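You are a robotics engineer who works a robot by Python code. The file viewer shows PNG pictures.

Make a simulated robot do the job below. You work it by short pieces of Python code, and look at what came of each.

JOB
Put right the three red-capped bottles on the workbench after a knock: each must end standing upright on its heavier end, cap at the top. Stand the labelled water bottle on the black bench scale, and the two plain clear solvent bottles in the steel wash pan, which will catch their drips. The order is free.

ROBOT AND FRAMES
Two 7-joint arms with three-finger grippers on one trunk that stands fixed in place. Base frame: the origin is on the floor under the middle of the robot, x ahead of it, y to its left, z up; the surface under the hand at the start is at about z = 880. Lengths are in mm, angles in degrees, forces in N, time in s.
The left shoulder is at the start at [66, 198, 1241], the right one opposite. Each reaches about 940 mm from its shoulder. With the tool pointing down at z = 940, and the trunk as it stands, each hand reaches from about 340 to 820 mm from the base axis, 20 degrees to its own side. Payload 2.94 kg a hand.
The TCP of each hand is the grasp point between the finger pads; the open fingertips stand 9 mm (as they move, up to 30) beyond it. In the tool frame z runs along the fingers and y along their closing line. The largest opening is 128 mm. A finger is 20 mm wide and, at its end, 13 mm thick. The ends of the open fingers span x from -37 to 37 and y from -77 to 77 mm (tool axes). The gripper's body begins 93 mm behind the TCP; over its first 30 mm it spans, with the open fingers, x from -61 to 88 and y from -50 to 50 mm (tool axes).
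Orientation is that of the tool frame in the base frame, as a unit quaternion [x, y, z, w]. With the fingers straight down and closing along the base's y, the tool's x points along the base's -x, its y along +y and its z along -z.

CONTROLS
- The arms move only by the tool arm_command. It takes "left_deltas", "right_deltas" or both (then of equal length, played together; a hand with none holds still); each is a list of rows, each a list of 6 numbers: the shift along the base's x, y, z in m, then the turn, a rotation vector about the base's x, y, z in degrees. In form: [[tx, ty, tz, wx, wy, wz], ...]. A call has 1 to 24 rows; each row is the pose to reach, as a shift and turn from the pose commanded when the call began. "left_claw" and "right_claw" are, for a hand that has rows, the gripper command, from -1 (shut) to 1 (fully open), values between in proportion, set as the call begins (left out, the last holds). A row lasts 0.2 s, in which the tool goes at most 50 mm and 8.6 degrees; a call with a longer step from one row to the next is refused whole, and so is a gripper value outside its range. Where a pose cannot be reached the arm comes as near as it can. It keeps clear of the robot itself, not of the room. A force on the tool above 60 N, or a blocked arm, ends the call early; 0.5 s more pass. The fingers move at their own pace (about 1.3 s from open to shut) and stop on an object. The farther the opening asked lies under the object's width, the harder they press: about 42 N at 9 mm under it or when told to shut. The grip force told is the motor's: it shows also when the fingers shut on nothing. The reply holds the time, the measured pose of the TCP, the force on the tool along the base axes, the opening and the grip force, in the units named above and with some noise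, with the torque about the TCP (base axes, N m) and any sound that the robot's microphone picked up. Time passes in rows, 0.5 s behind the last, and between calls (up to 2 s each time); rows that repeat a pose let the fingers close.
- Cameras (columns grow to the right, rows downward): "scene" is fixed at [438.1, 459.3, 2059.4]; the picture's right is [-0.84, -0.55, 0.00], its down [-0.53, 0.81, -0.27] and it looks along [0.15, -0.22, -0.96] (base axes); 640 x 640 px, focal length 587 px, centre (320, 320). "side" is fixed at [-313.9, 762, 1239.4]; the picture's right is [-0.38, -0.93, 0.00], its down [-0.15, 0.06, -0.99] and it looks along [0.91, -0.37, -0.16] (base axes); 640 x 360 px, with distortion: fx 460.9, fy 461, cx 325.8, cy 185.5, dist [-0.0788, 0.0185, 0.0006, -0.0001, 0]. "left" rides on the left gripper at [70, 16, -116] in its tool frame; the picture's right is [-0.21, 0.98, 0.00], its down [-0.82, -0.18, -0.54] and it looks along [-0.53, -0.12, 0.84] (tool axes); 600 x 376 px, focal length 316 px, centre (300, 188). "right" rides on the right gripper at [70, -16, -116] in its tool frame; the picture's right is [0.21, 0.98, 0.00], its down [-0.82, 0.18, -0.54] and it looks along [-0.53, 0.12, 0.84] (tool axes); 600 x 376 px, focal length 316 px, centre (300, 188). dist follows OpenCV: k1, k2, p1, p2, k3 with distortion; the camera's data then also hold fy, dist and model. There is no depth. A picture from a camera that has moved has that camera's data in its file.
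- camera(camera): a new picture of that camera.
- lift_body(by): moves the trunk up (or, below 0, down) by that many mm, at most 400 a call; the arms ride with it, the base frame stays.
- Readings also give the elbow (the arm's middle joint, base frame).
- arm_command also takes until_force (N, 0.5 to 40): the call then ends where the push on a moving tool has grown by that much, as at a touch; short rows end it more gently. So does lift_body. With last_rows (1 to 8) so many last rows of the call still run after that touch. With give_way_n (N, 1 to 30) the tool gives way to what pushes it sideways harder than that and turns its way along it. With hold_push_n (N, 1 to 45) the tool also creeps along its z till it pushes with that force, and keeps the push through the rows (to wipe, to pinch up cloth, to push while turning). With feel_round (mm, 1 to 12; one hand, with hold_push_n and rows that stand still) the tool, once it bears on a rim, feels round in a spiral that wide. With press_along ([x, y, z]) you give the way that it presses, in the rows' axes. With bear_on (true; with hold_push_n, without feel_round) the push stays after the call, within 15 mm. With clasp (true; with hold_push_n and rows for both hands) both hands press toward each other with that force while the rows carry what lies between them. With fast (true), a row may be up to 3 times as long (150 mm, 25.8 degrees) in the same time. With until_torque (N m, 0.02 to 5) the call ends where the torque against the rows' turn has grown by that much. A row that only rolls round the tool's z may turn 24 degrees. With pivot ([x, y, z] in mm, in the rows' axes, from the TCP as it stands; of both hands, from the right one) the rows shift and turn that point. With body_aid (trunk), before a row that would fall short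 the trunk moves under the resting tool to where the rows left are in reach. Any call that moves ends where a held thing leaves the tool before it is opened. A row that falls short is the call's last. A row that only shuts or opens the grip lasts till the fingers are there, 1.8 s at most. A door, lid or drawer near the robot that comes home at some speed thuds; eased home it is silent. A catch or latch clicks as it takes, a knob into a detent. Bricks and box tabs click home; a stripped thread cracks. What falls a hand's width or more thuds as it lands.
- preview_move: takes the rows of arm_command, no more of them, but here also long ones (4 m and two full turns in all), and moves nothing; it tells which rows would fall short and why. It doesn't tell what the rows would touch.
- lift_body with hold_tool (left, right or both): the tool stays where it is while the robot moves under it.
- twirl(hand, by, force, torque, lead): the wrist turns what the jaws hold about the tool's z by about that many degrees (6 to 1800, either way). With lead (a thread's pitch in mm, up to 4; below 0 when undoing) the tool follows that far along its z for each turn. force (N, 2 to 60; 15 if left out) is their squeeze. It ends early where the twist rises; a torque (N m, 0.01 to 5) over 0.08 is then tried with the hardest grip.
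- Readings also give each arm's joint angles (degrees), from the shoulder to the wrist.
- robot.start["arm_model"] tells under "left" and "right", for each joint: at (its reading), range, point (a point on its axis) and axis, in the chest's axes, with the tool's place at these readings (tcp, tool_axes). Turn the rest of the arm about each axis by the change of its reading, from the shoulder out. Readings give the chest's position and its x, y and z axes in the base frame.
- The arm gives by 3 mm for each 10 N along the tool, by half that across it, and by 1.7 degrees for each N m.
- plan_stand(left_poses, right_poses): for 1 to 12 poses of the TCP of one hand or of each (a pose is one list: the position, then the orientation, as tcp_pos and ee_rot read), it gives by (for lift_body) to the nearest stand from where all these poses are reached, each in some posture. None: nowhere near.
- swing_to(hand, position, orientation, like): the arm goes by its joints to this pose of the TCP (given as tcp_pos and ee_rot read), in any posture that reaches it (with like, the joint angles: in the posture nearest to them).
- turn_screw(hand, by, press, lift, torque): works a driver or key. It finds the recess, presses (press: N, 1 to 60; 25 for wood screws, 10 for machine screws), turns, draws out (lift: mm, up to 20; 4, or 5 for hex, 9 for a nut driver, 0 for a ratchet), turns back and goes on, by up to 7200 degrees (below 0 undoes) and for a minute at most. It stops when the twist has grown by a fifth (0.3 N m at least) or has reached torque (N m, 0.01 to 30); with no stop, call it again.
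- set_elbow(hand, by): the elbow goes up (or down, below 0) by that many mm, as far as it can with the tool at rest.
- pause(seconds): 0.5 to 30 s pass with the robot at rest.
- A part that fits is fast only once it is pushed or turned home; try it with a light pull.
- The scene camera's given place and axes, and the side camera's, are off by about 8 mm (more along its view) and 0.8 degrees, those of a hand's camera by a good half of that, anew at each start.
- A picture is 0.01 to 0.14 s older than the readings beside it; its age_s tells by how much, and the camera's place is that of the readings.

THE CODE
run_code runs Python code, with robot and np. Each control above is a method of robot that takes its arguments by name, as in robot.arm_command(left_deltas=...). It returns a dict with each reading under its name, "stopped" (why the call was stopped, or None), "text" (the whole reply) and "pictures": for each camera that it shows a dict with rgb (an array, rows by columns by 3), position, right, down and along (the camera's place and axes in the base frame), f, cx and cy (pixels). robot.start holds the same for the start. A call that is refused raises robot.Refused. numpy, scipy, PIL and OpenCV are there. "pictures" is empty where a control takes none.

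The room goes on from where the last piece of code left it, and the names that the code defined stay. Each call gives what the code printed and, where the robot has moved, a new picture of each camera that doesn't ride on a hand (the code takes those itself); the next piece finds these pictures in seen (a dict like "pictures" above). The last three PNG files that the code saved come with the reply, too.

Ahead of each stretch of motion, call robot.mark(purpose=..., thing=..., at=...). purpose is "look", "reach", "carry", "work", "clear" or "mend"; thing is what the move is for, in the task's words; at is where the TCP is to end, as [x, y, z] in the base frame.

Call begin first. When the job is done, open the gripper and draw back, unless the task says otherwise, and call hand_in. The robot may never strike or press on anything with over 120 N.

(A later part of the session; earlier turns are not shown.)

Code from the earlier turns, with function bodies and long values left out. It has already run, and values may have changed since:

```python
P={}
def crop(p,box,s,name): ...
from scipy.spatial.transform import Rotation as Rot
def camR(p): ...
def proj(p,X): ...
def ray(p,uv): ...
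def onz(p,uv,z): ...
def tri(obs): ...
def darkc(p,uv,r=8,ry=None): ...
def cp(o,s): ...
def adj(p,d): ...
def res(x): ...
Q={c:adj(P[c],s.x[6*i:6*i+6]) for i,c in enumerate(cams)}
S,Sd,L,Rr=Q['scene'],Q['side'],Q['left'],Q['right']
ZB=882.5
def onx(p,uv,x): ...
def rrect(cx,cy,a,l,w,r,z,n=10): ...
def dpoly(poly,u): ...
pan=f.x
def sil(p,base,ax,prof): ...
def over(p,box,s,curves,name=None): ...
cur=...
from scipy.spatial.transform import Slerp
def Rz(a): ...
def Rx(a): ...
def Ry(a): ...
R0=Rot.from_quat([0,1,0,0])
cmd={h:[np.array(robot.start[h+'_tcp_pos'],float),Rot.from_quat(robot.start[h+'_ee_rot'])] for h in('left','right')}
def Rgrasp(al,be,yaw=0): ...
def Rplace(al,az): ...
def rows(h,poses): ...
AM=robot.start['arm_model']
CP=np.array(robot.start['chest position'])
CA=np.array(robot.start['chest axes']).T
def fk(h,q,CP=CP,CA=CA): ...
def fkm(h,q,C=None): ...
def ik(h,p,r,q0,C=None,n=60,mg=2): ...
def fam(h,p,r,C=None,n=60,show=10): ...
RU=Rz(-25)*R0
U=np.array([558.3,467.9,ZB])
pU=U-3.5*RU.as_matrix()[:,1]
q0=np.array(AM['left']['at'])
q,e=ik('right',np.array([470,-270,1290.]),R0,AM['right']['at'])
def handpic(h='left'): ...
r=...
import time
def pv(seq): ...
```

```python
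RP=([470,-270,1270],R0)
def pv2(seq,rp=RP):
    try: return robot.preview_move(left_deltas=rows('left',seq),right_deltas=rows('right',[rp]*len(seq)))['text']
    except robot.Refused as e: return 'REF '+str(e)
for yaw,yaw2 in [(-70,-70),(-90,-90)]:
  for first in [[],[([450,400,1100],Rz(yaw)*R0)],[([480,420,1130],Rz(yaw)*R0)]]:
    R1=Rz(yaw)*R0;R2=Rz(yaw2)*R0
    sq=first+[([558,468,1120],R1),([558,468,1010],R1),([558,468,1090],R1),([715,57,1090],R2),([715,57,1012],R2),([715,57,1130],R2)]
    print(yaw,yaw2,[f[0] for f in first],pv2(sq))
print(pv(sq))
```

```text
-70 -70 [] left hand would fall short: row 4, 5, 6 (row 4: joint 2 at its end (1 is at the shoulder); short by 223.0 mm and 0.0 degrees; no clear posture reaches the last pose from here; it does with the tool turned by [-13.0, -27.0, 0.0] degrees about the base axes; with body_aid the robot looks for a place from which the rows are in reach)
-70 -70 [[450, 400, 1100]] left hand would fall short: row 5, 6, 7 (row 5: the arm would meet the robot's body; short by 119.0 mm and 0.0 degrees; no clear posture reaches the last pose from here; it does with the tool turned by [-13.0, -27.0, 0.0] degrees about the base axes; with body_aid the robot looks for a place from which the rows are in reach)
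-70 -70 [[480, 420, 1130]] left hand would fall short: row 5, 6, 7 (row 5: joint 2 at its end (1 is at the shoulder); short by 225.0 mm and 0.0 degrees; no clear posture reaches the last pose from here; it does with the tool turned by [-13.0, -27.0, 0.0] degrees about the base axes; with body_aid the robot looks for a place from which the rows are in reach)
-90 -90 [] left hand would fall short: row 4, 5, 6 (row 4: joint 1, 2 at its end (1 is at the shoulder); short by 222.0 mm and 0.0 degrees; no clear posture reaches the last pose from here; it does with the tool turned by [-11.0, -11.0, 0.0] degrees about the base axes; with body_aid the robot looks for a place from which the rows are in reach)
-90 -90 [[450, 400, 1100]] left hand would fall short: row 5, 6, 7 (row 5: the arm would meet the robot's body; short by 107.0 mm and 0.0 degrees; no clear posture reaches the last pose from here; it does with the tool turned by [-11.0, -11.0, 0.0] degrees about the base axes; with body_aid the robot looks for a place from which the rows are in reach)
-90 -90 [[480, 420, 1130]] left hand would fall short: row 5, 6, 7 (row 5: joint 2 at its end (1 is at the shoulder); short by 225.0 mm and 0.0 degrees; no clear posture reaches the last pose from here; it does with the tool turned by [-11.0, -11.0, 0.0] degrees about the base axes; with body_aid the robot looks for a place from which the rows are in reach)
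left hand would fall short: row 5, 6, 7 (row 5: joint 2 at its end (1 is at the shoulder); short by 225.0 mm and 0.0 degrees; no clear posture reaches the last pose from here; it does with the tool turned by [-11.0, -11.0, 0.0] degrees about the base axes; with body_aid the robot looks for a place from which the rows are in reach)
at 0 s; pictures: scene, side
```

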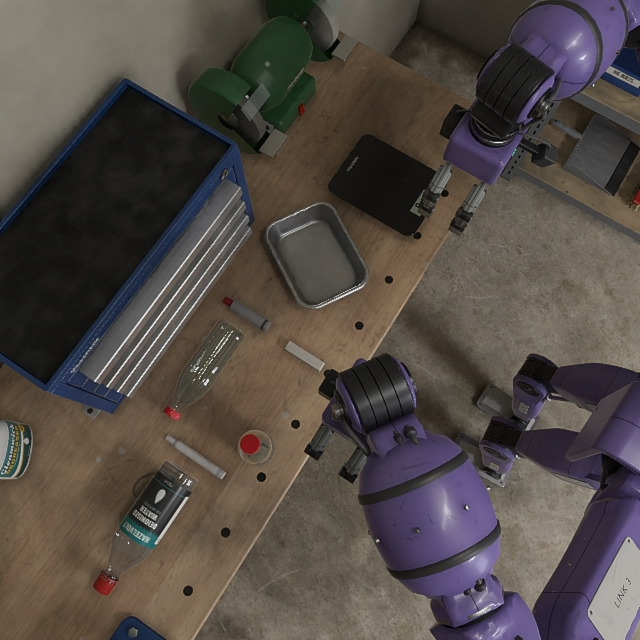

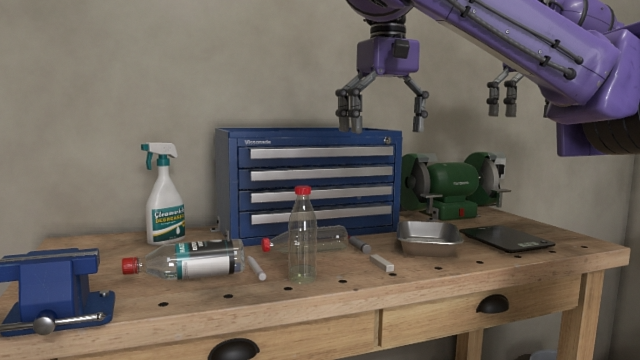

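```python
R1=Rz(-80)*R0
pre=[([450,400,1100],R1),([558,468,1120],R1),([558,468,1010],R1),([558,468,1090],R1)]
for tail in [[([715,250,1090],R1)],[([600,200,1090],R1)],[([690,160,1080],R1),([715,57,1070],R1),([715,57,1012],R1)],[([690,160,1012],R1),([715,57,1012],R1)],[([645,99,1080],R1),([645,99,1012],R1)],
  [([705,410,1030],Rgrasp(10,17)),([735,395,928],Rgrasp(10,17)),([705,410,1030],Rgrasp(10,17)),([640,220,1060],Rplace(10,-20)),([645,99,1060],Rplace(10,-30)),([645,99,985],Rplace(10,-30))],
  [([610,662,1030],Rgrasp(0,24)),([652,662,935],Rgrasp(0,24)),([610,640,1030],Rgrasp(0,24)),([560,350,1050],Rplace(0,-10)),([520,100,1050],Rplace(0,-40)),([650,-154,1030],Rplace(0,-40)),([650,-154,987],Rplace(0,-40))]]:
    print([t[0] for t in tail],pv2(pre+tail))
```

```text
[[715, 250, 1090]] left hand would fall short: row 5 (row 5: the arm would meet the robot's body; short by 33.0 mm and 0.0 degrees; another posture of the arm reaches the last pose; with body_aid the robot looks for a place from which the rows are in reach)
[[600, 200, 1090]] every row is in reach
[[690, 160, 1080], [715, 57, 1070], [715, 57, 1012]] left hand would fall short: row 5, 6, 7 (row 5: the arm would meet the robot's body; short by 24.0 mm and 0.0 degrees; another posture of the arm reaches the last pose; with body_aid the robot looks for a place from which the rows are in reach)
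[[690, 160, 1012], [715, 57, 1012]] left hand would fall short: row 6 (row 6: the arm would meet the robot's body; short by 34.0 mm and 0.0 degrees; another posture of the arm reaches the last pose; with body_aid the robot looks for a place from which the rows are in reach)
[[645, 99, 1080], [645, 99, 1012]] every row is in reach
[[705, 410, 1030], [735, 395, 928], [705, 410, 1030], [640, 220, 1060], [645, 99, 1060], [645, 99, 985]] every row is in reach
[[610, 662, 1030], [652, 662, 935], [610, 640, 1030], [560, 350, 1050], [520, 100, 1050], [650, -154, 1030], [650, -154, 987]] every row is in reach
at 0 s; pictures: scene, side
```

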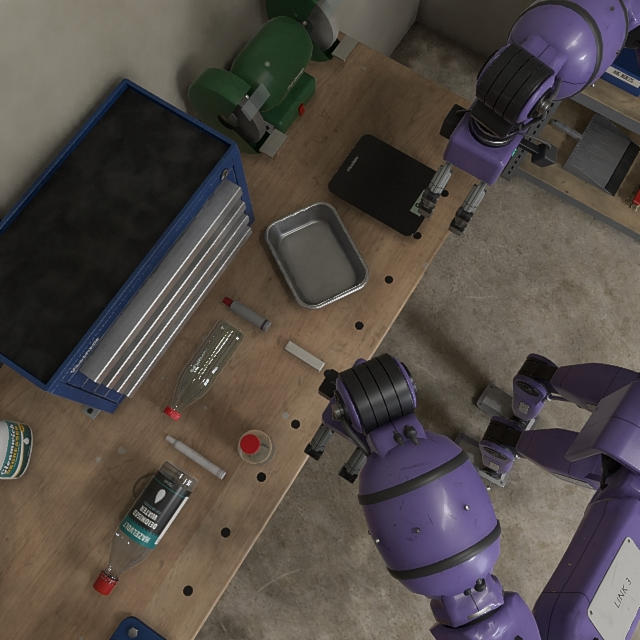

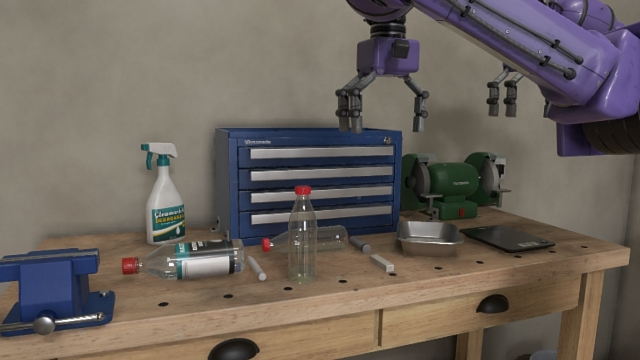

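```python
def Rside(pitch,az): return Rz(az)*Ry(-(90-pitch))*R0   # camera below
def zt(r): return r.as_matrix()[:,2]
def at(c,r,d): return (np.array(c,float)-d*zt(r),r)
gL=[739,395,915];gW=[658,662,921]
for az in (-45,-30,-15,0):
  for mk in (Rside,Rplace):
    Ra=mk(22,az);Rb=mk(22,-30);gU=[558,468,982];tU=[715,57,985]
    RL=Rgrasp(10,17);RLp=Rplace(10,-30);RW=Rgrasp(0,24);RWp=Rplace(0,-40)
    sq=[at(gU,Ra,120),at(gU,Ra,14),at([570,440,1050],Ra,14),at([715,57,1050],Rb,14),at(tU,Rb,14),at(tU,Rb,110),
    at(gL,RL,120),at(gL,RL,14),at(gL,RL,130),at([630,200,1060],RLp,14),at([647,97,1050],RLp,14),at([647,97,985],RLp,14),at([647,97,985],RLp,110),
    at(gW,RW,120),at(gW,RW,15),at(gW,RW,130),([560,350,1050],Rplace(0,-10)),([520,100,1050],RWp),at([650,-154,1030],RWp,15),at([650,-154,987],RWp,15)]
    print(az,mk.__name__,pv(sq))
```

```text
-45 Rside every row is in reach
-45 Rplace every row is in reach
-30 Rside every row is in reach
-30 Rplace every row is in reach
-15 Rside every row is in reach
-15 Rplace every row is in reach
0 Rside every row is in reach
0 Rplace left hand would fall short: row 1, 4, 5, 6, 7, 8, 9, 10, 12, 14, 15, 16, 17, 19, 20 (row 1: joint 1, 4 at its end (1 is at the shoulder); short by 91.0 mm and 77.0 degrees; another posture of the arm reaches the last pose; with body_aid the robot looks for a place from which the rows are in reach)
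at 0 s; pictures: scene, side
```

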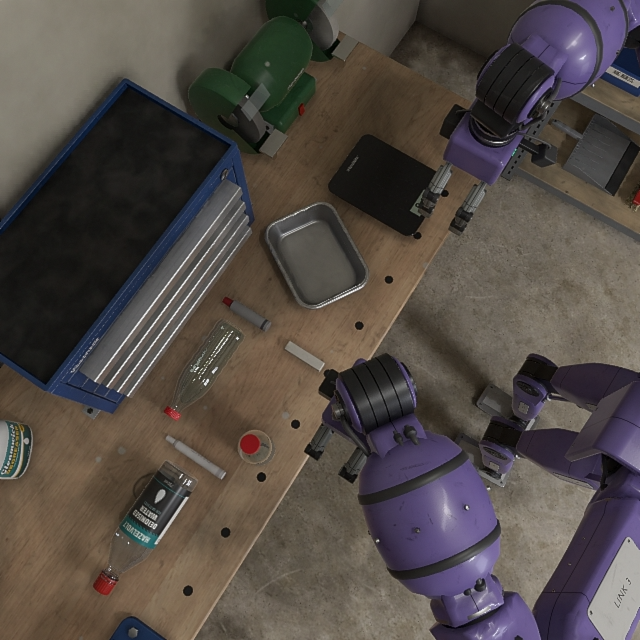

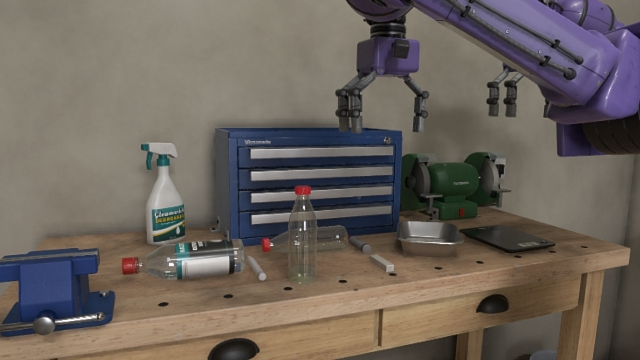

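```python
def path(way,start=None,win=3.,w=8.0):
    # way: (pos, rot, mm per row); corners are rounded and ends eased
    p0,r0=start or cmd['left'];ps=[np.array(p0,float)];rs=[r0];T=[0.]
    for p,r,v in way:
        p=np.array(p,float);T.append(T[-1]+max(np.linalg.norm(p-ps[-1])/v,np.degrees((r*rs[-1].inv()).magnitude())/w,1e-3));ps.append(p);rs.append(r)
    ps=np.array(ps);sl=Slerp(T,Rot.concatenate(rs));n=int(np.ceil(T[-1]+win-.5));out=[]
    for t in np.linspace(0,T[-1]+win,n+1)[1:]:
        tt=np.clip(np.linspace(t-win,t,21),0,T[-1])
        out.append((np.array([np.interp(tt,T,ps[:,k]).mean() for k in range(3)]),sl(tt).mean()))
    return out
def grid(xs,ys,zs): return np.array(np.meshgrid(xs,ys,zs)).reshape(3,-1).T
def tipz(g): return 9+np.sqrt(48.6**2-(g/2-24)**2)-27.6
def handpts(g):
    t=tipz(g);ls=np.linspace;o=[]
    for xs,s_ in (([-37,-17,17,37],1),([-10,10],-1)):
        o+=[grid(xs,[s_*g/2,s_*(g/2+13)],ls(t-68,t,8)),grid(xs,[s_*(g/2+21)],[t-33,t-68])]
    o+=[grid(ls(-42,42,7),ls(-50,50,7),[-92,-120,-150]),grid([-61],[-25,0,25],[-100,-145]),grid([55,88],[0,32],[-98,-135])]
    a=ls(0,2*np.pi,16)
    for z,r in((-175,42),(-205,55),(-238,68),(-275,55)):o.append(np.c_[r*np.cos(a),r*np.sin(a),0*a+z])
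    return np.vstack(o)
def sbox(lo,hi):
    c=(np.array(lo)+hi)/2;h=(np.array(hi)-lo)/2
    def f(X):
        d=np.abs(X-c)-h;return np.linalg.norm(np.maximum(d,0),axis=1)+np.minimum(d.max(1),0)
    return f
def sbot(b,ax,prof):
    b=np.array(b,float);ax=np.array(ax,float)/np.linalg.norm(ax);pr=np.array(prof,float);hs=np.linspace(0,pr[-1,0],60);rs=np.interp(hs,*pr.T)
    def f(X):
        h=(X-b)@ax;r=np.linalg.norm(X-b-np.outer(h,ax),axis=1)
        return np.min(np.hypot(h[:,None]-hs,np.maximum(r[:,None]-rs,0)),axis=1)
    return f
from scipy.spatial import cKDTree
def dens(c): return np.vstack([np.linspace(a,b,max(2,int(np.linalg.norm(b-a)/3))) for a,b in zip(c[:-1],c[1:])])
panT=cKDTree(np.vstack([dens(rrect(pan[0],pan[1],pan[2],l,w_,r,z)) for l,w_,r,z in[(214,162,36,926),(203,151,30,926),(192,141,28,910),(180,130,26,893)]]))
profC=[(0,27),(10,29.5),(135,29.5),(160,24),(180,15),(186,16.5),(202,16.5)]
profL=[(0,29),(10,32.5),(135,33),(165,25),(195,14),(200,16),(214,16)]
profW=[(0,36),(10,38.5),(160,38.5),(205,16),(220,17),(246,17)]
OB={'bench':sbox([478,-460,700],[1150,1100,ZB]),'chest':sbox([843,66,880],[1120,570,1184]),'handles':sbox([806,116,940],[845,522,1142]),'scale':sbox([533,-240,880],[753,-68,903]),'vise':sbox([400,830,880],[660,1050,1015]),
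'U':sbot(U,[0,0,1],profC),'L':sbot([740,295,915],[-3,214,0],profL),'W':sbot([658.5,577.5,921],[-1.5,240,0],profW),'pan':lambda X:panT.query(X)[0],
'block':sbox([543,255,880],[632,278,900]),'sealant':sbox([680,238,880],[797,268,905]),'pen':sbox([585,528,880],[728,556,902])}
def botpts(base,ax,prof,pose):
    pr=np.array(prof,float);hs=np.linspace(0,pr[-1,0],14)
    X=np.vstack(sil(None,base,ax,list(zip(hs,np.interp(hs,*pr.T)))));return pose[1].inv().apply(X-pose[0])
rhT=cKDTree(cmd['right'][1].apply(handpts(128))+cmd['right'][0]);OB['righthand']=lambda X:rhT.query(X)[0]
state={'q':np.array(AM['left']['at']),'C':(CP,CA)}
def check(ps,g,held=None,skip=(),start=None,q=None):
    prev=start or cmd['left'];q=state['q'] if q is None else q;best={};ms=[0,0]
    for i,(p,r) in enumerate(ps):
        ms=[max(ms[0],np.linalg.norm(p-prev[0])),max(ms[1],np.degrees((r*prev[1].inv()).magnitude()))]
        q,e=ik('left',p,r,q,state['C']);J=fkm('left',q,state['C'])[2]
        for pp,rr in(((p+prev[0])/2,Rot.concatenate([r,prev[1]]).mean()),(p,r)):
            parts=[('hand',rr.apply(handpts(g))+pp,0),('arm',np.linspace(J[3],J[5]*.7+J[3]*.3,6),88)]+([('held',rr.apply(held)+pp,0)] if held is not None else [])
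            for nm,X,rad in parts:
                for k,f in OB.items():
                    if k in skip:continue
                    d=f(X).min()-rad
                    if d<best.get((nm,k),(60,))[0]:best[nm,k]=(round(d,1),i)
        prev=(p,r)
    print(len(ps),'rows, max step',np.round(ms,1),'q',np.round(q),'e',round(e,1));print('  ',{a+'-'+b:(float(v[0]),v[1]) for (a,b),v in best.items()});return q
def go(ps,g=None,**kw):
    a=dict(left_deltas=rows('left',ps),**kw)
    if g is not None:a['left_claw']=g/64-1
    r=robot.arm_command(**a);print(r['text'] if r['stopped'] else '\n'.join(l for l in r['text'].split('\n') if not l.startswith(('right','chest axes','trunk'))))
    cmd['left']=[np.array(r['left_tcp_pos'],float),Rot.from_quat(r['left_ee_rot'])] if r['stopped'] else [np.array(ps[-1][0],float),ps[-1][1]]
    state['q']=np.array(r['left_joint angles']);state['r']=r
    if 'chest position' in r:state['C']=(np.array(r['chest position'],float),np.array(r['chest axes']).T)
    return r
def mark(purpose,thing,p): robot.mark(purpose=purpose,thing=thing,at=[round(float(v),1) for v in p])
RU=Rside(20,-30);gU=U+[0,0,100]
ps1=path([([440,490,1095],Rside(38,-27),45),at(gU,RU,110)+(40,)])
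q=check(ps1,100)
ps2=path([at(gU,RU,13)+(30,)],start=ps1[-1]);q=check(ps2,100,start=ps1[-1],q=q)
ps12=path([([440,490,1095],Rside(38,-27),45),at(gU,RU,115)+(40,),at(gU,RU,13)+(25,)]);check(ps12,100)
print(pv(ps12))
```

```text
13 rows, max step [30.1  7.7] q [ 16.  35.  59.  99.  91. -85. -55.] e 0.2
   {'hand-U': (58.5, 9)}
6 rows, max step [26.4  0. ] q [ 23.  32.  49.  97.  83. -79. -55.] e 0.0
   {'hand-U': (20.5, 4), 'hand-pen': (42.7, 5), 'hand-bench': (58.8, 5)}
17 rows, max step [30.5  7.8] q [ 23.  32.  49.  97.  83. -79. -55.] e 0.0
   {'hand-U': (20.5, 15), 'hand-pen': (42.7, 16), 'hand-bench': (58.8, 16)}
every row is in reach
at 0 s; pictures: scene, side
```

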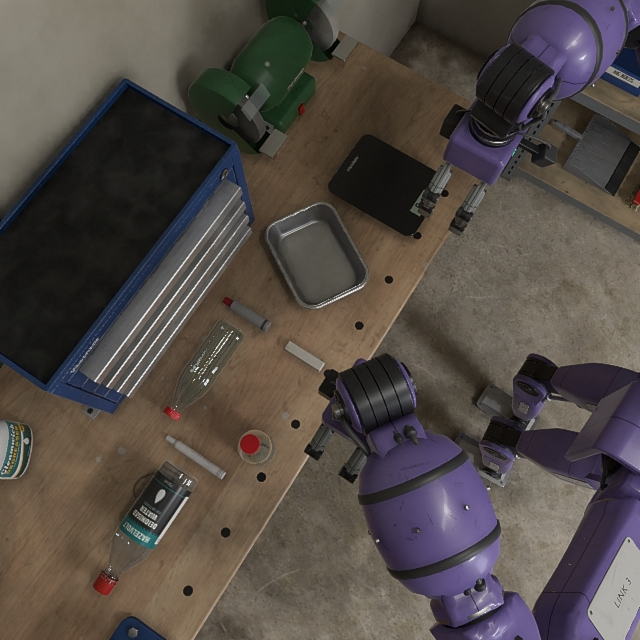

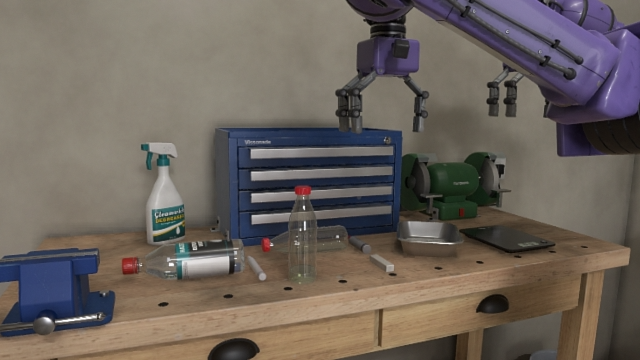

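```python
mark('reach','standing clear solvent bottle',at(gU,RU,13)[0])
r=go(ps1,100)
p1,l1=handpic()
cur=sil(S,U,[0,0,1],profC)+sil(S,[740,295,915],[-3,214,0],profL)+sil(S,[658.5,577.5,921],[-1.5,240,0],profW)+[rrect(*pan)]
over(l1,(0,0,600,376),2,cur,'a.png');
```

```text
t: 3.1
left_tcp_pos: [468.6, 520.9, 1019.1]
left_ee_rot: [0.213, 0.791, -0.15, 0.554]
left_force: [-0.6, 0.0, 0.1]
left_ft_torque: [0.0, 0.01, 0.02]
left_finger_gap: 99.8
left_grip_force: 0.1
left_joint angles: [11.7, 37.4, 55.2, 99.1, 95.8, -79.9, -54.8]
left_elbow: [34.8, 441.6, 963.5]
left joints allow a turn about the tool's z of: [110.0, -230.0]
chest position: [41.5, -0.2, 1249.6]
at 3 s; pictures: scene, side, a.png
```

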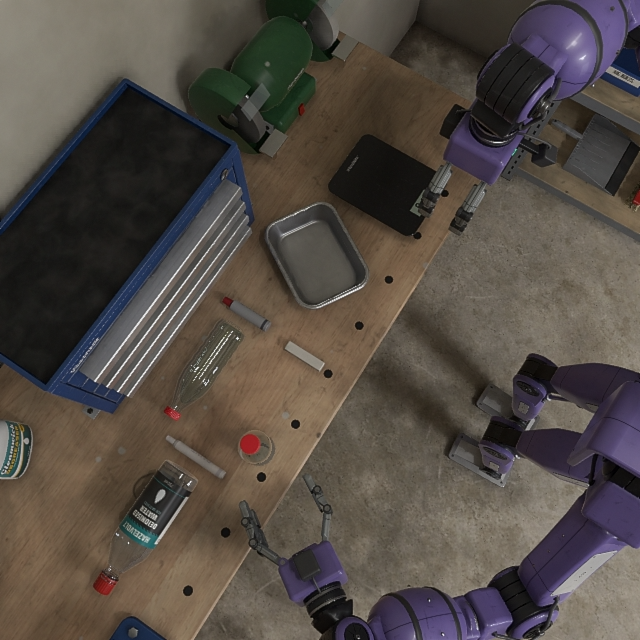

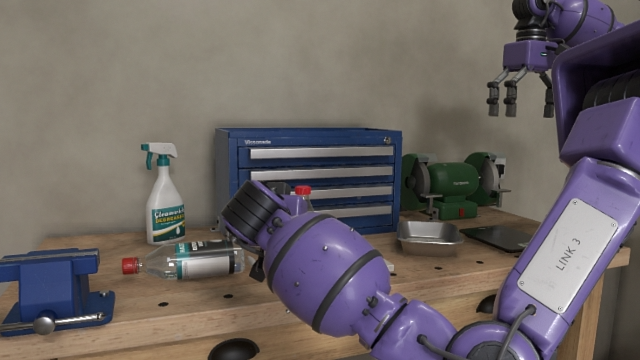

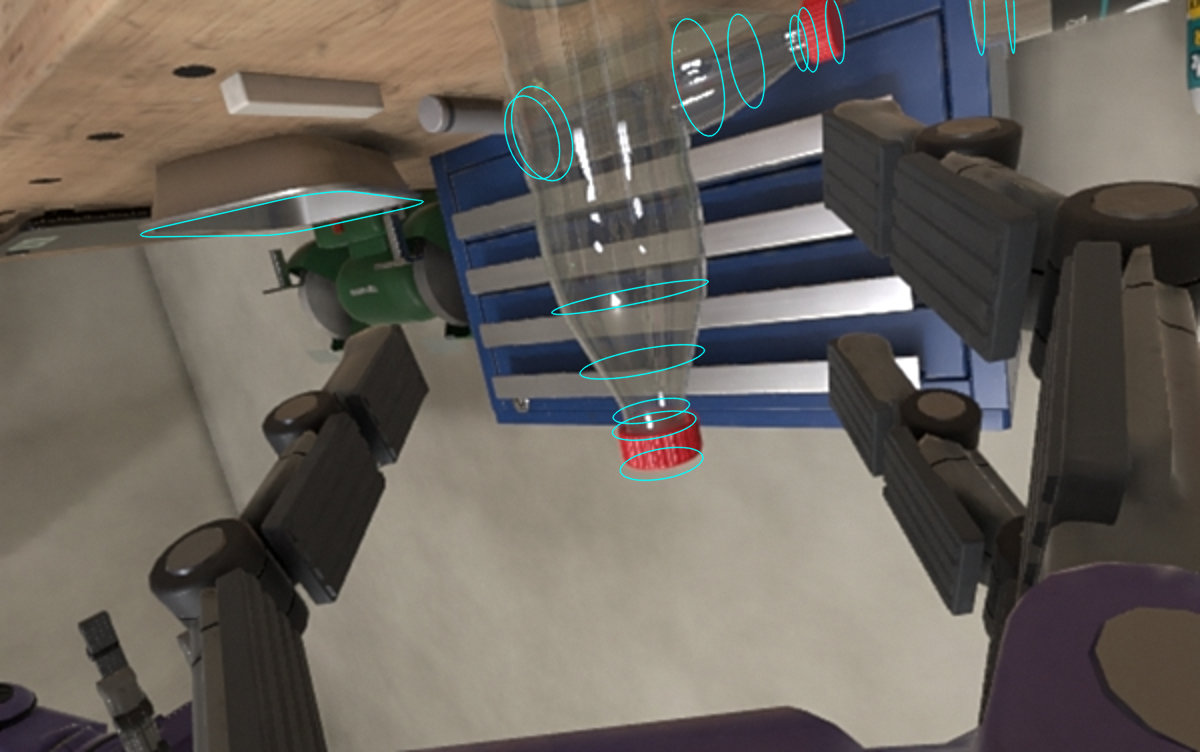

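```python
r=go(ps2)
r=go([ps2[-1]],48)
p2,l2=handpic()
over(l2,(0,0,600,376),2,cur,'a.png');
over(l1,(0,0,600,260),3,[],'b.png');
```

```text
t: 4.7
left_tcp_pos: [547.8, 475.1, 986.7]
left_ee_rot: [0.213, 0.792, -0.15, 0.553]
left_force: [0.7, -0.9, -0.2]
left_ft_torque: [0.01, 0.02, 0.01]
left_finger_gap: 99.8
left_grip_force: 0.0
left_joint angles: [19.7, 35.1, 45.2, 96.5, 87.3, -73.8, -54.3]
left_elbow: [86.5, 418.7, 950.9]
left joints allow a turn about the tool's z of: [110.0, -240.0]
chest position: [40.4, -0.4, 1250.5]
t: 6.1
left_tcp_pos: [547.9, 475.2, 987.0]
left_ee_rot: [0.212, 0.792, -0.147, 0.553]
left_force: [0.0, -0.3, 1.4]
left_mean force: [0.08, -0.04, 0.21]
left_ft_torque: [0.06, -0.05, 0.02]
left_finger_gap: 56.8
left_grip_force: 32.9
left_joint angles: [19.7, 35.1, 45.3, 96.6, 87.2, -73.7, -54.3]
left_elbow: [86.5, 418.7, 950.9]
left joints allow a turn about the tool's z of: [110.0, -240.0]
chest position: [40.4, -0.4, 1250.5]
at 6 s; pictures: scene, side, a.png, b.png
```

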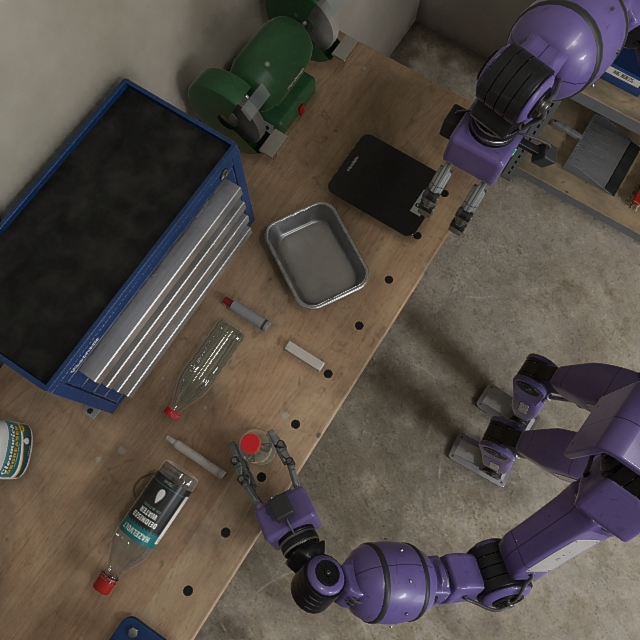

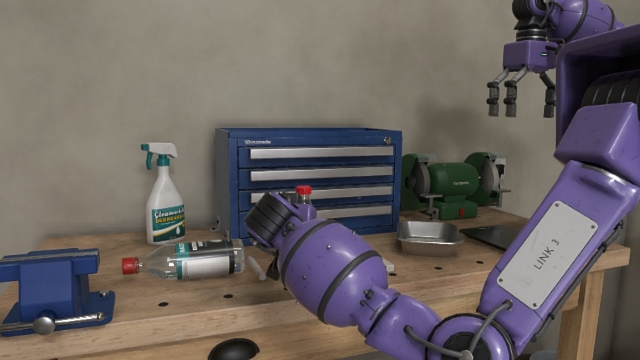

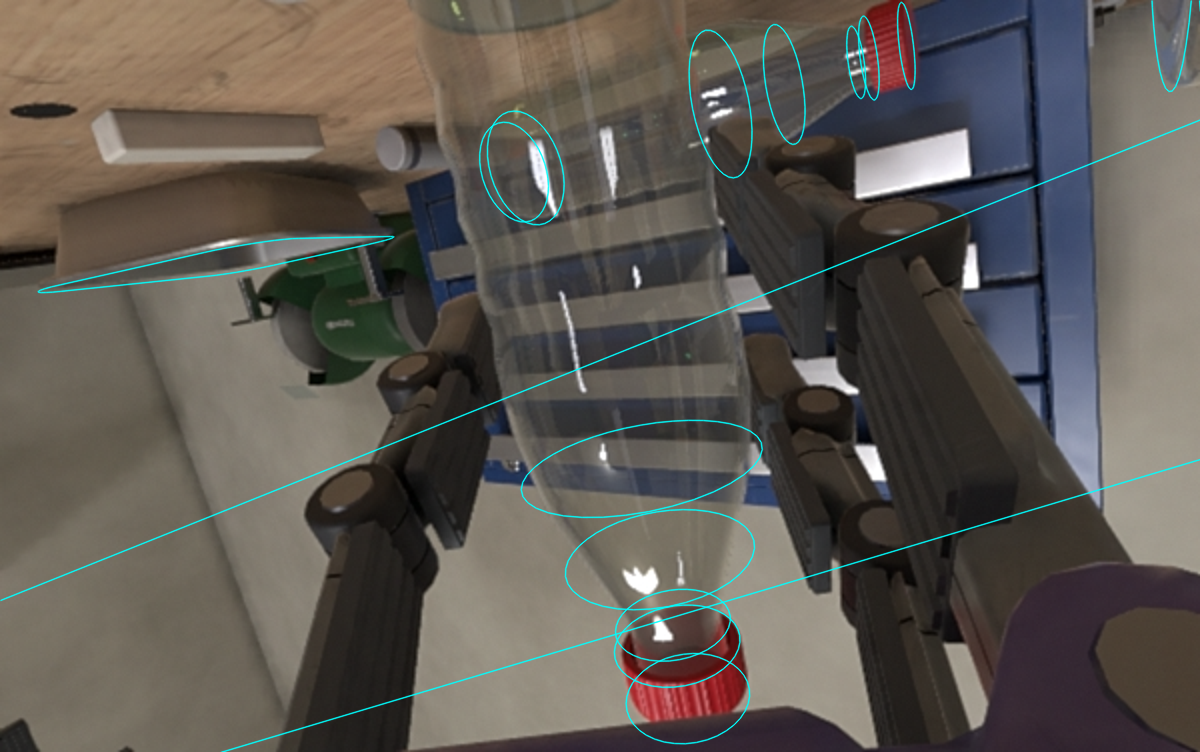

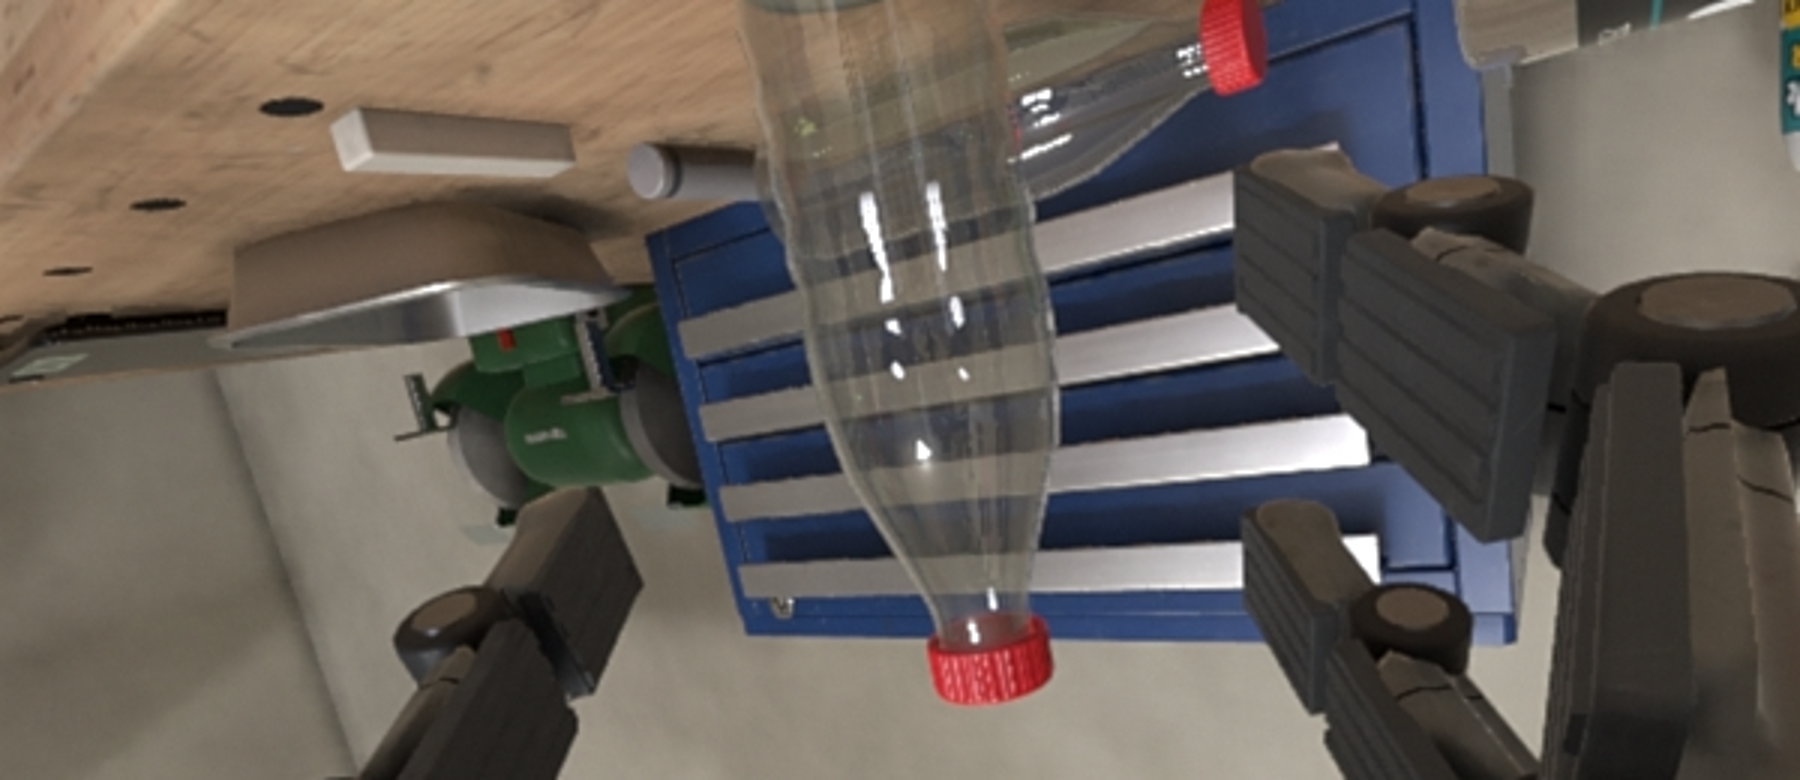

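```python
ua=np.array([np.cos(np.radians(pan[2])),np.sin(np.radians(pan[2])),0]);pc=np.array([pan[0],pan[1],ZB])
tU=pc+41*ua;tL=pc-38*ua;print(tU,tL)
heldU=botpts(U,[0,0,1],profC,cmd['left']);OB.pop('U',None)
off=cmd['left'][0]-U
ps3=path([(U+off+[0,-5,50],RU,25),(U+off+[50,-150,75],RU,45),(tU+off+[0,0,75],RU,45),(tU+off+[0,0,14],RU,22)])
q=check(ps3,57,heldU);print(fkm('left',q)[2][[3,5]])
ps4=[(tU+off+[0,0,z],RU) for z in (10,7,5,3,1,-1,-3,-5)]
check(ps4,57,heldU,start=ps3[-1],q=q)
print(pv(ps3+ps4[-1:]))
```

```text
[714.9  57.2 882.5] [646.8  97.3 882.5]
17 rows, max step [46.3  0. ] q [ 43.  15.   0. 108.  31. -56. -13.] e 0.0
   {'hand-pen': (49.8, 0), 'held-bench': (2.4, 0), 'held-pen': (36.6, 0), 'held-block': (55.5, 6), 'held-pan': (22.3, 16), 'held-sealant': (53.3, 8), 'hand-handles': (56.4, 12), 'hand-pan': (26.9, 16)}
[[ 228.8  252.5  915.8]
 [ 511.4  174.5 1083. ]]
8 rows, max step [4. 0.] q [ 42.  14.  -0. 106.  31. -53. -14.] e 0.0
   {'hand-handles': (58.9, 7), 'hand-pan': (10.4, 7), 'held-bench': (-5.0, 7), 'held-pan': (19.5, 7), 'hand-bench': (50.3, 7), 'arm-bench': (57.9, 7)}
every row is in reach
at 6 s; pictures: scene, side
```

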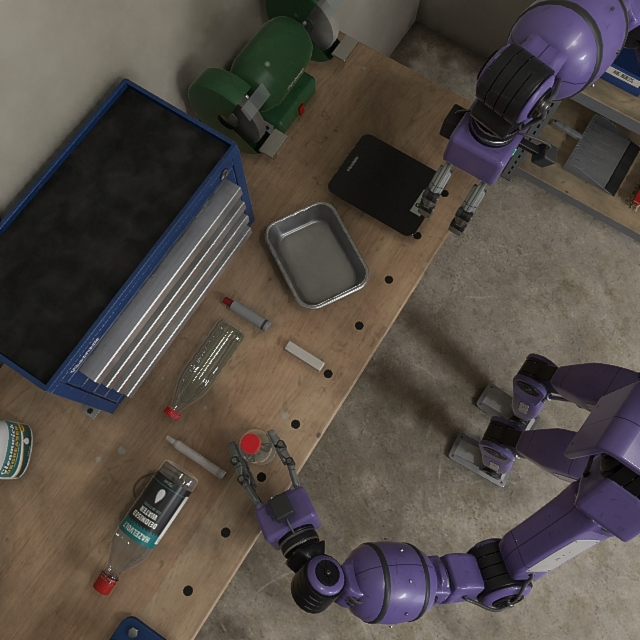

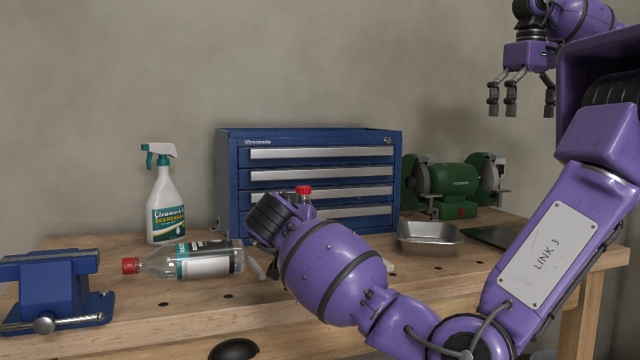

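```python
mark('carry','clear solvent bottle into the steel wash pan',tU+off+[0,0,2])
r=go(ps3)
pr_,r1=handpic('right')
curU=sil(S,tU+[0,0,14],[0,0,1],profC)+[rrect(*pan)]
over(r1,(200,60,520,330),4,curU,'a.png');
```

```text
t: 9.8
left_tcp_pos: [703.6, 63.3, 1000.1]
left_ee_rot: [0.212, 0.792, -0.148, 0.553]
left_force: [0.4, 0.1, -0.5]
left_ft_torque: [0.01, -0.01, -0.04]
left_finger_gap: 56.8
left_grip_force: 40.1
left_joint angles: [42.9, 13.5, 1.0, 107.7, 30.6, -56.8, -13.9]
left_elbow: [228.3, 248.5, 912.8]
left joints allow a turn about the tool's z of: [270.0, -100.0]
chest position: [40.4, -0.6, 1250.8]
at 10 s; pictures: scene, side, a.png
```

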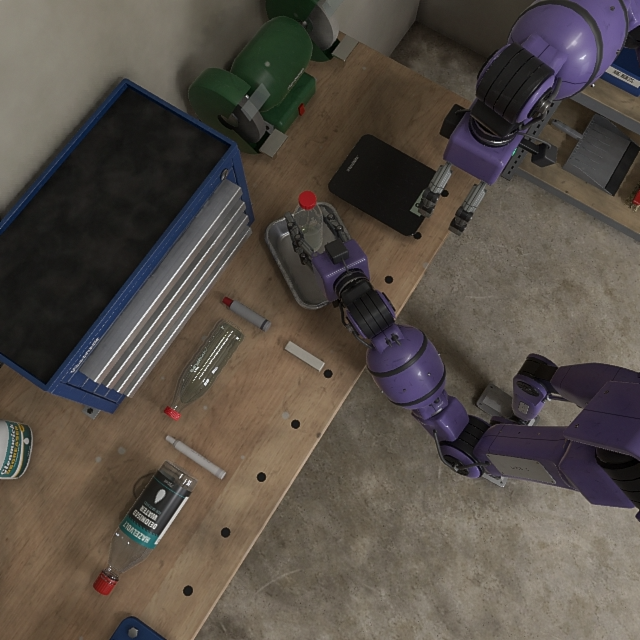

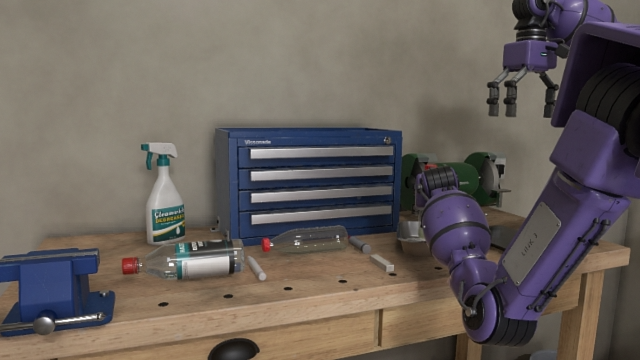

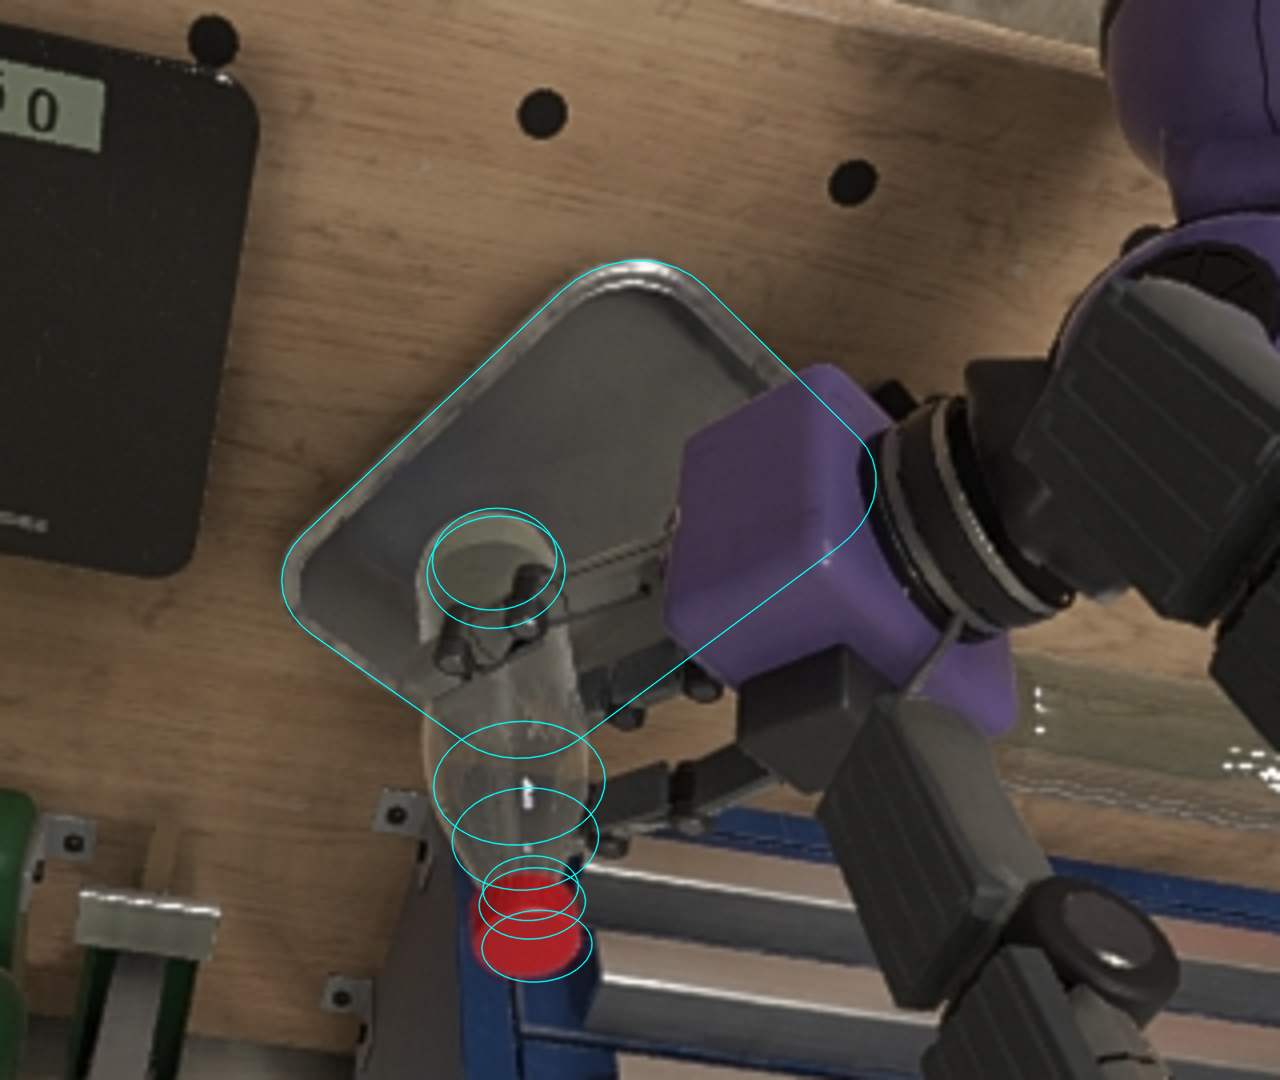

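```python
ps4=[(tU+off+[-.5*min(i+1,2),1.2*min(i+1,2),z],RU) for i,z in enumerate((10,7,5,3.5,2,.5,-1,-2.5,-4))]
r=go(ps4,until_force=4)
pr_,r1=handpic('right')
over(r1,(200,60,520,330),4,[rrect(*pan)],'a.png');
```

```text
t: 11.6
left_tcp_pos: [702.2, 65.0, 989.9]
left_ee_rot: [0.212, 0.791, -0.148, 0.555]
left_force: [0.6, 0.4, -0.7]
left_ft_torque: [0.01, -0.04, 0.0]
left_finger_gap: 56.8
left_grip_force: 40.1
left_joint angles: [42.0, 13.7, 0.8, 107.1, 31.1, -55.5, -14.7]
left_elbow: [223.2, 246.5, 912.3]
right_tcp_pos: [487.0, -35.9, 1236.5]
right_ee_rot: [0.0, 1.0, 0.0, 0.0]
right_force: [-0.4, -0.1, 1.0]
right_ft_torque: [-0.01, 0.01, -0.03]
right_finger_gap: 127.8
right_grip_force: 0.0
right_joint angles: [121.7, 57.7, -61.0, 105.1, -68.6, 105.6, -100.3]
right_elbow: [400.9, -346.8, 1372.9]
left joints allow a turn about the tool's z of: [280.0, -100.0]
trunk travel left (down, up): [-457.0, 90.0]
chest position: [40.2, -0.4, 1250.8]
chest axes: [[0.9171, 0.0, -0.3986], [0.0, 1.0, 0.0], [0.3986, 0.0, 0.9171]]
stopped in row 6 (left hand): the force on the tool changed by as much as was asked; the commanded pose now lies on the row's line, as far along as the tool got
at 12 s; pictures: scene, side, a.png
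```

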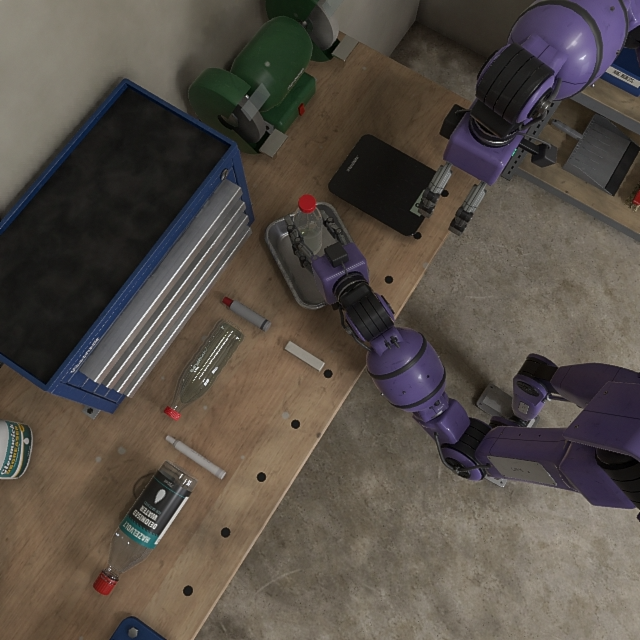

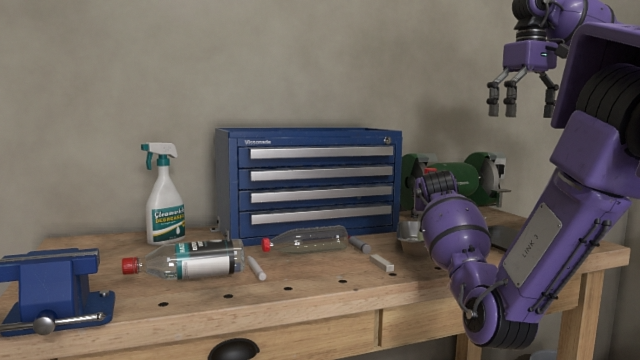

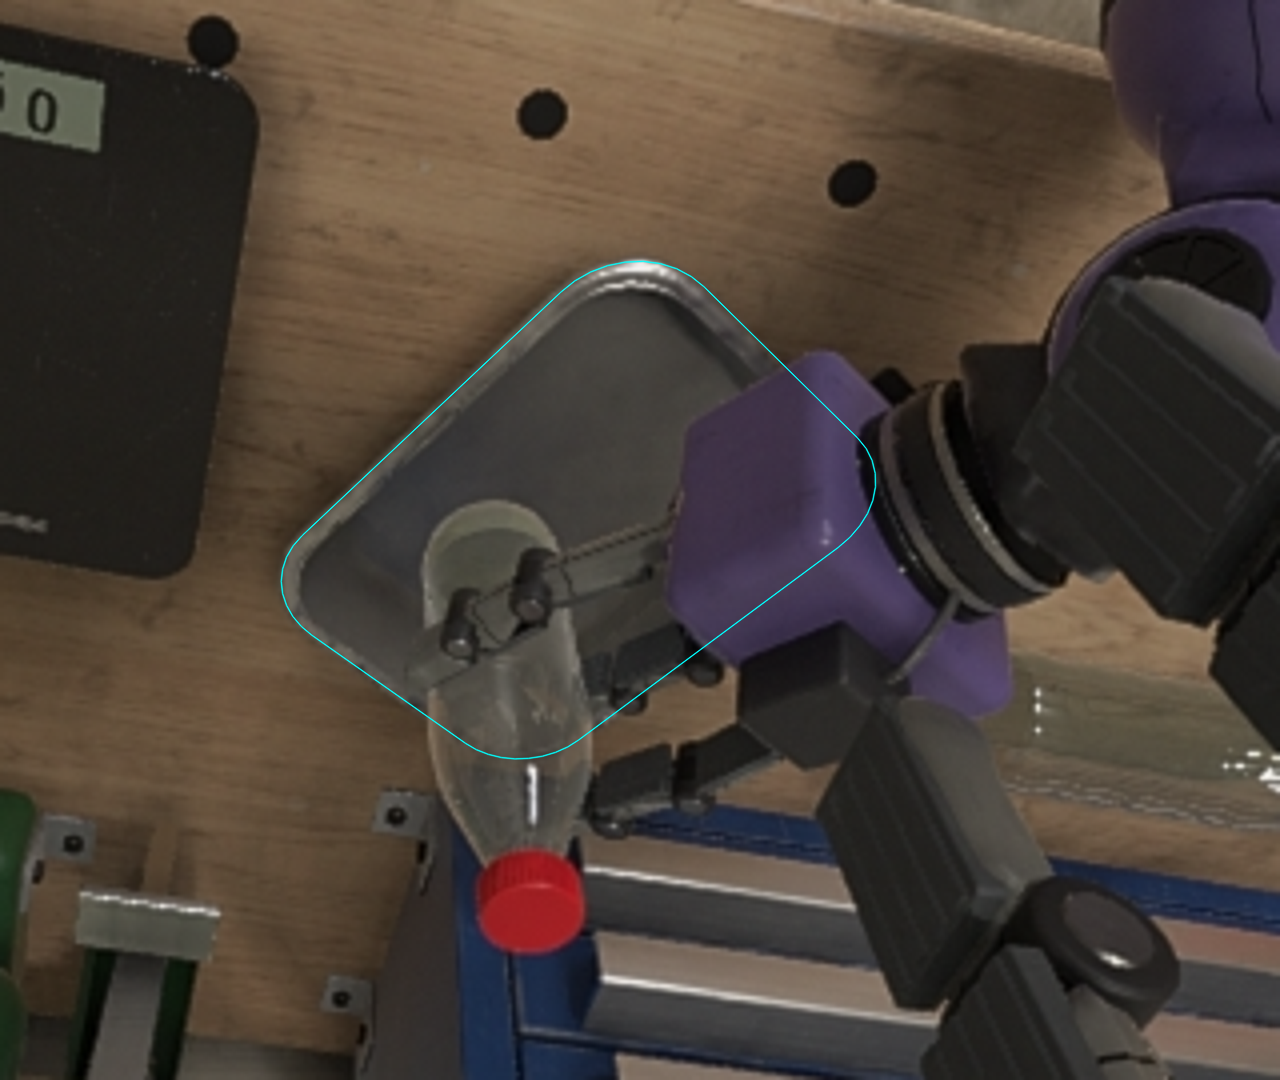

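```python
cmd['left'][1]=RU
Uf=cmd['left'][0]-off;print(Uf)
OB['U']=sbot(Uf+[0,-2,0],[0,0,1],profC)
Lb=np.array([740,295,915.]);Lax=np.array([-3,214,0.]);Lax/=np.linalg.norm(Lax)
Wb=np.array([658.5,577.5,921]);Wax=np.array([-1.5,240,0.]);Wax/=np.linalg.norm(Wax)
alL=14;RL=Rgrasp(alL,17,.8);gL=Lb+100*Lax
p0=cmd['left'][0]
back=p0-85*zt(RU)+[0,0,10]
ps5=path([(back,RU,30),([630,240,1060],Slerp([0,1],Rot.concatenate([RU,RL]))(.45),45),at(gL,RL,115)+(45,)])
q=check(ps5,88);print(fkm('left',q)[2][[3,5]])
ps6=path([at(gL,RL,14)+(25,)],start=ps5[-1]);q=check(ps6,88,start=ps5[-1],q=q);print(fkm('left',q)[2][[3,5]])
heldL=botpts(Lb,Lax,profL,ps6[-1]);RLp=Rplace(alL,-30)
ps7=path([at(gL,RL,85)+(25,),at(tL+[0,0,175],RLp,14)+(45,),at(tL+[0,0,116],RLp,14)+(25,)],start=ps6[-1],win=2.5,w=8.4)
q=check(ps7,65,heldL,skip=['L'],start=ps6[-1],q=q);print(fkm('left',q)[2][[3,5]])
print(pv(ps5[2::3]+ps5[-1:]+ps6[-1:]+ps7[2::2]+ps7[-1:]))
```

```text
[712.8  58.9 885.5]
15 rows, max step [39.9  8.2] q [ 66.  60.  -7.  65.  68. -94. -89.] e 0.0
   {'hand-bench': (59.5, 0), 'hand-handles': (36.4, 14), 'hand-pan': (16.2, 0), 'hand-U': (12.8, 0), 'hand-L': (58.0, 13)}
[[ 318.   451.4 1139.1]
 [ 638.1  478.4 1242.6]]
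7 rows, max step [25.1  0. ] q [ 66.  53. -11.  56.  64. -84. -93.] e 0.0
   {'hand-handles': (9.2, 6), 'hand-L': (11.2, 6), 'hand-bench': (2.7, 6), 'hand-chest': (44.4, 6)}
[[ 334.2  418.4 1106.6]
 [ 667.1  454.3 1148.9]]
23 rows, max step [23.2  8.4] q [  39.   57.  -29.  120.    9.  -30. -133.] e 0.1
   {'hand-bench': (5.2, 0), 'hand-chest': (55.2, 0), 'hand-handles': (20.0, 0), 'held-bench': (2.0, 0), 'held-handles': (38.2, 0), 'held-sealant': (27.3, 0), 'held-pen': (18.2, 0), 'held-block': (46.9, 9), 'held-pan': (5.6, 13), 'hand-U': (33.6, 22), 'held-U': (15.0, 22), 'hand-pan': (44.6, 22)}
[[ 208.2  467.  1036.9]
 [ 435.8  218.9 1059.6]]
every row is in reach
at 12 s; pictures: scene, side
```

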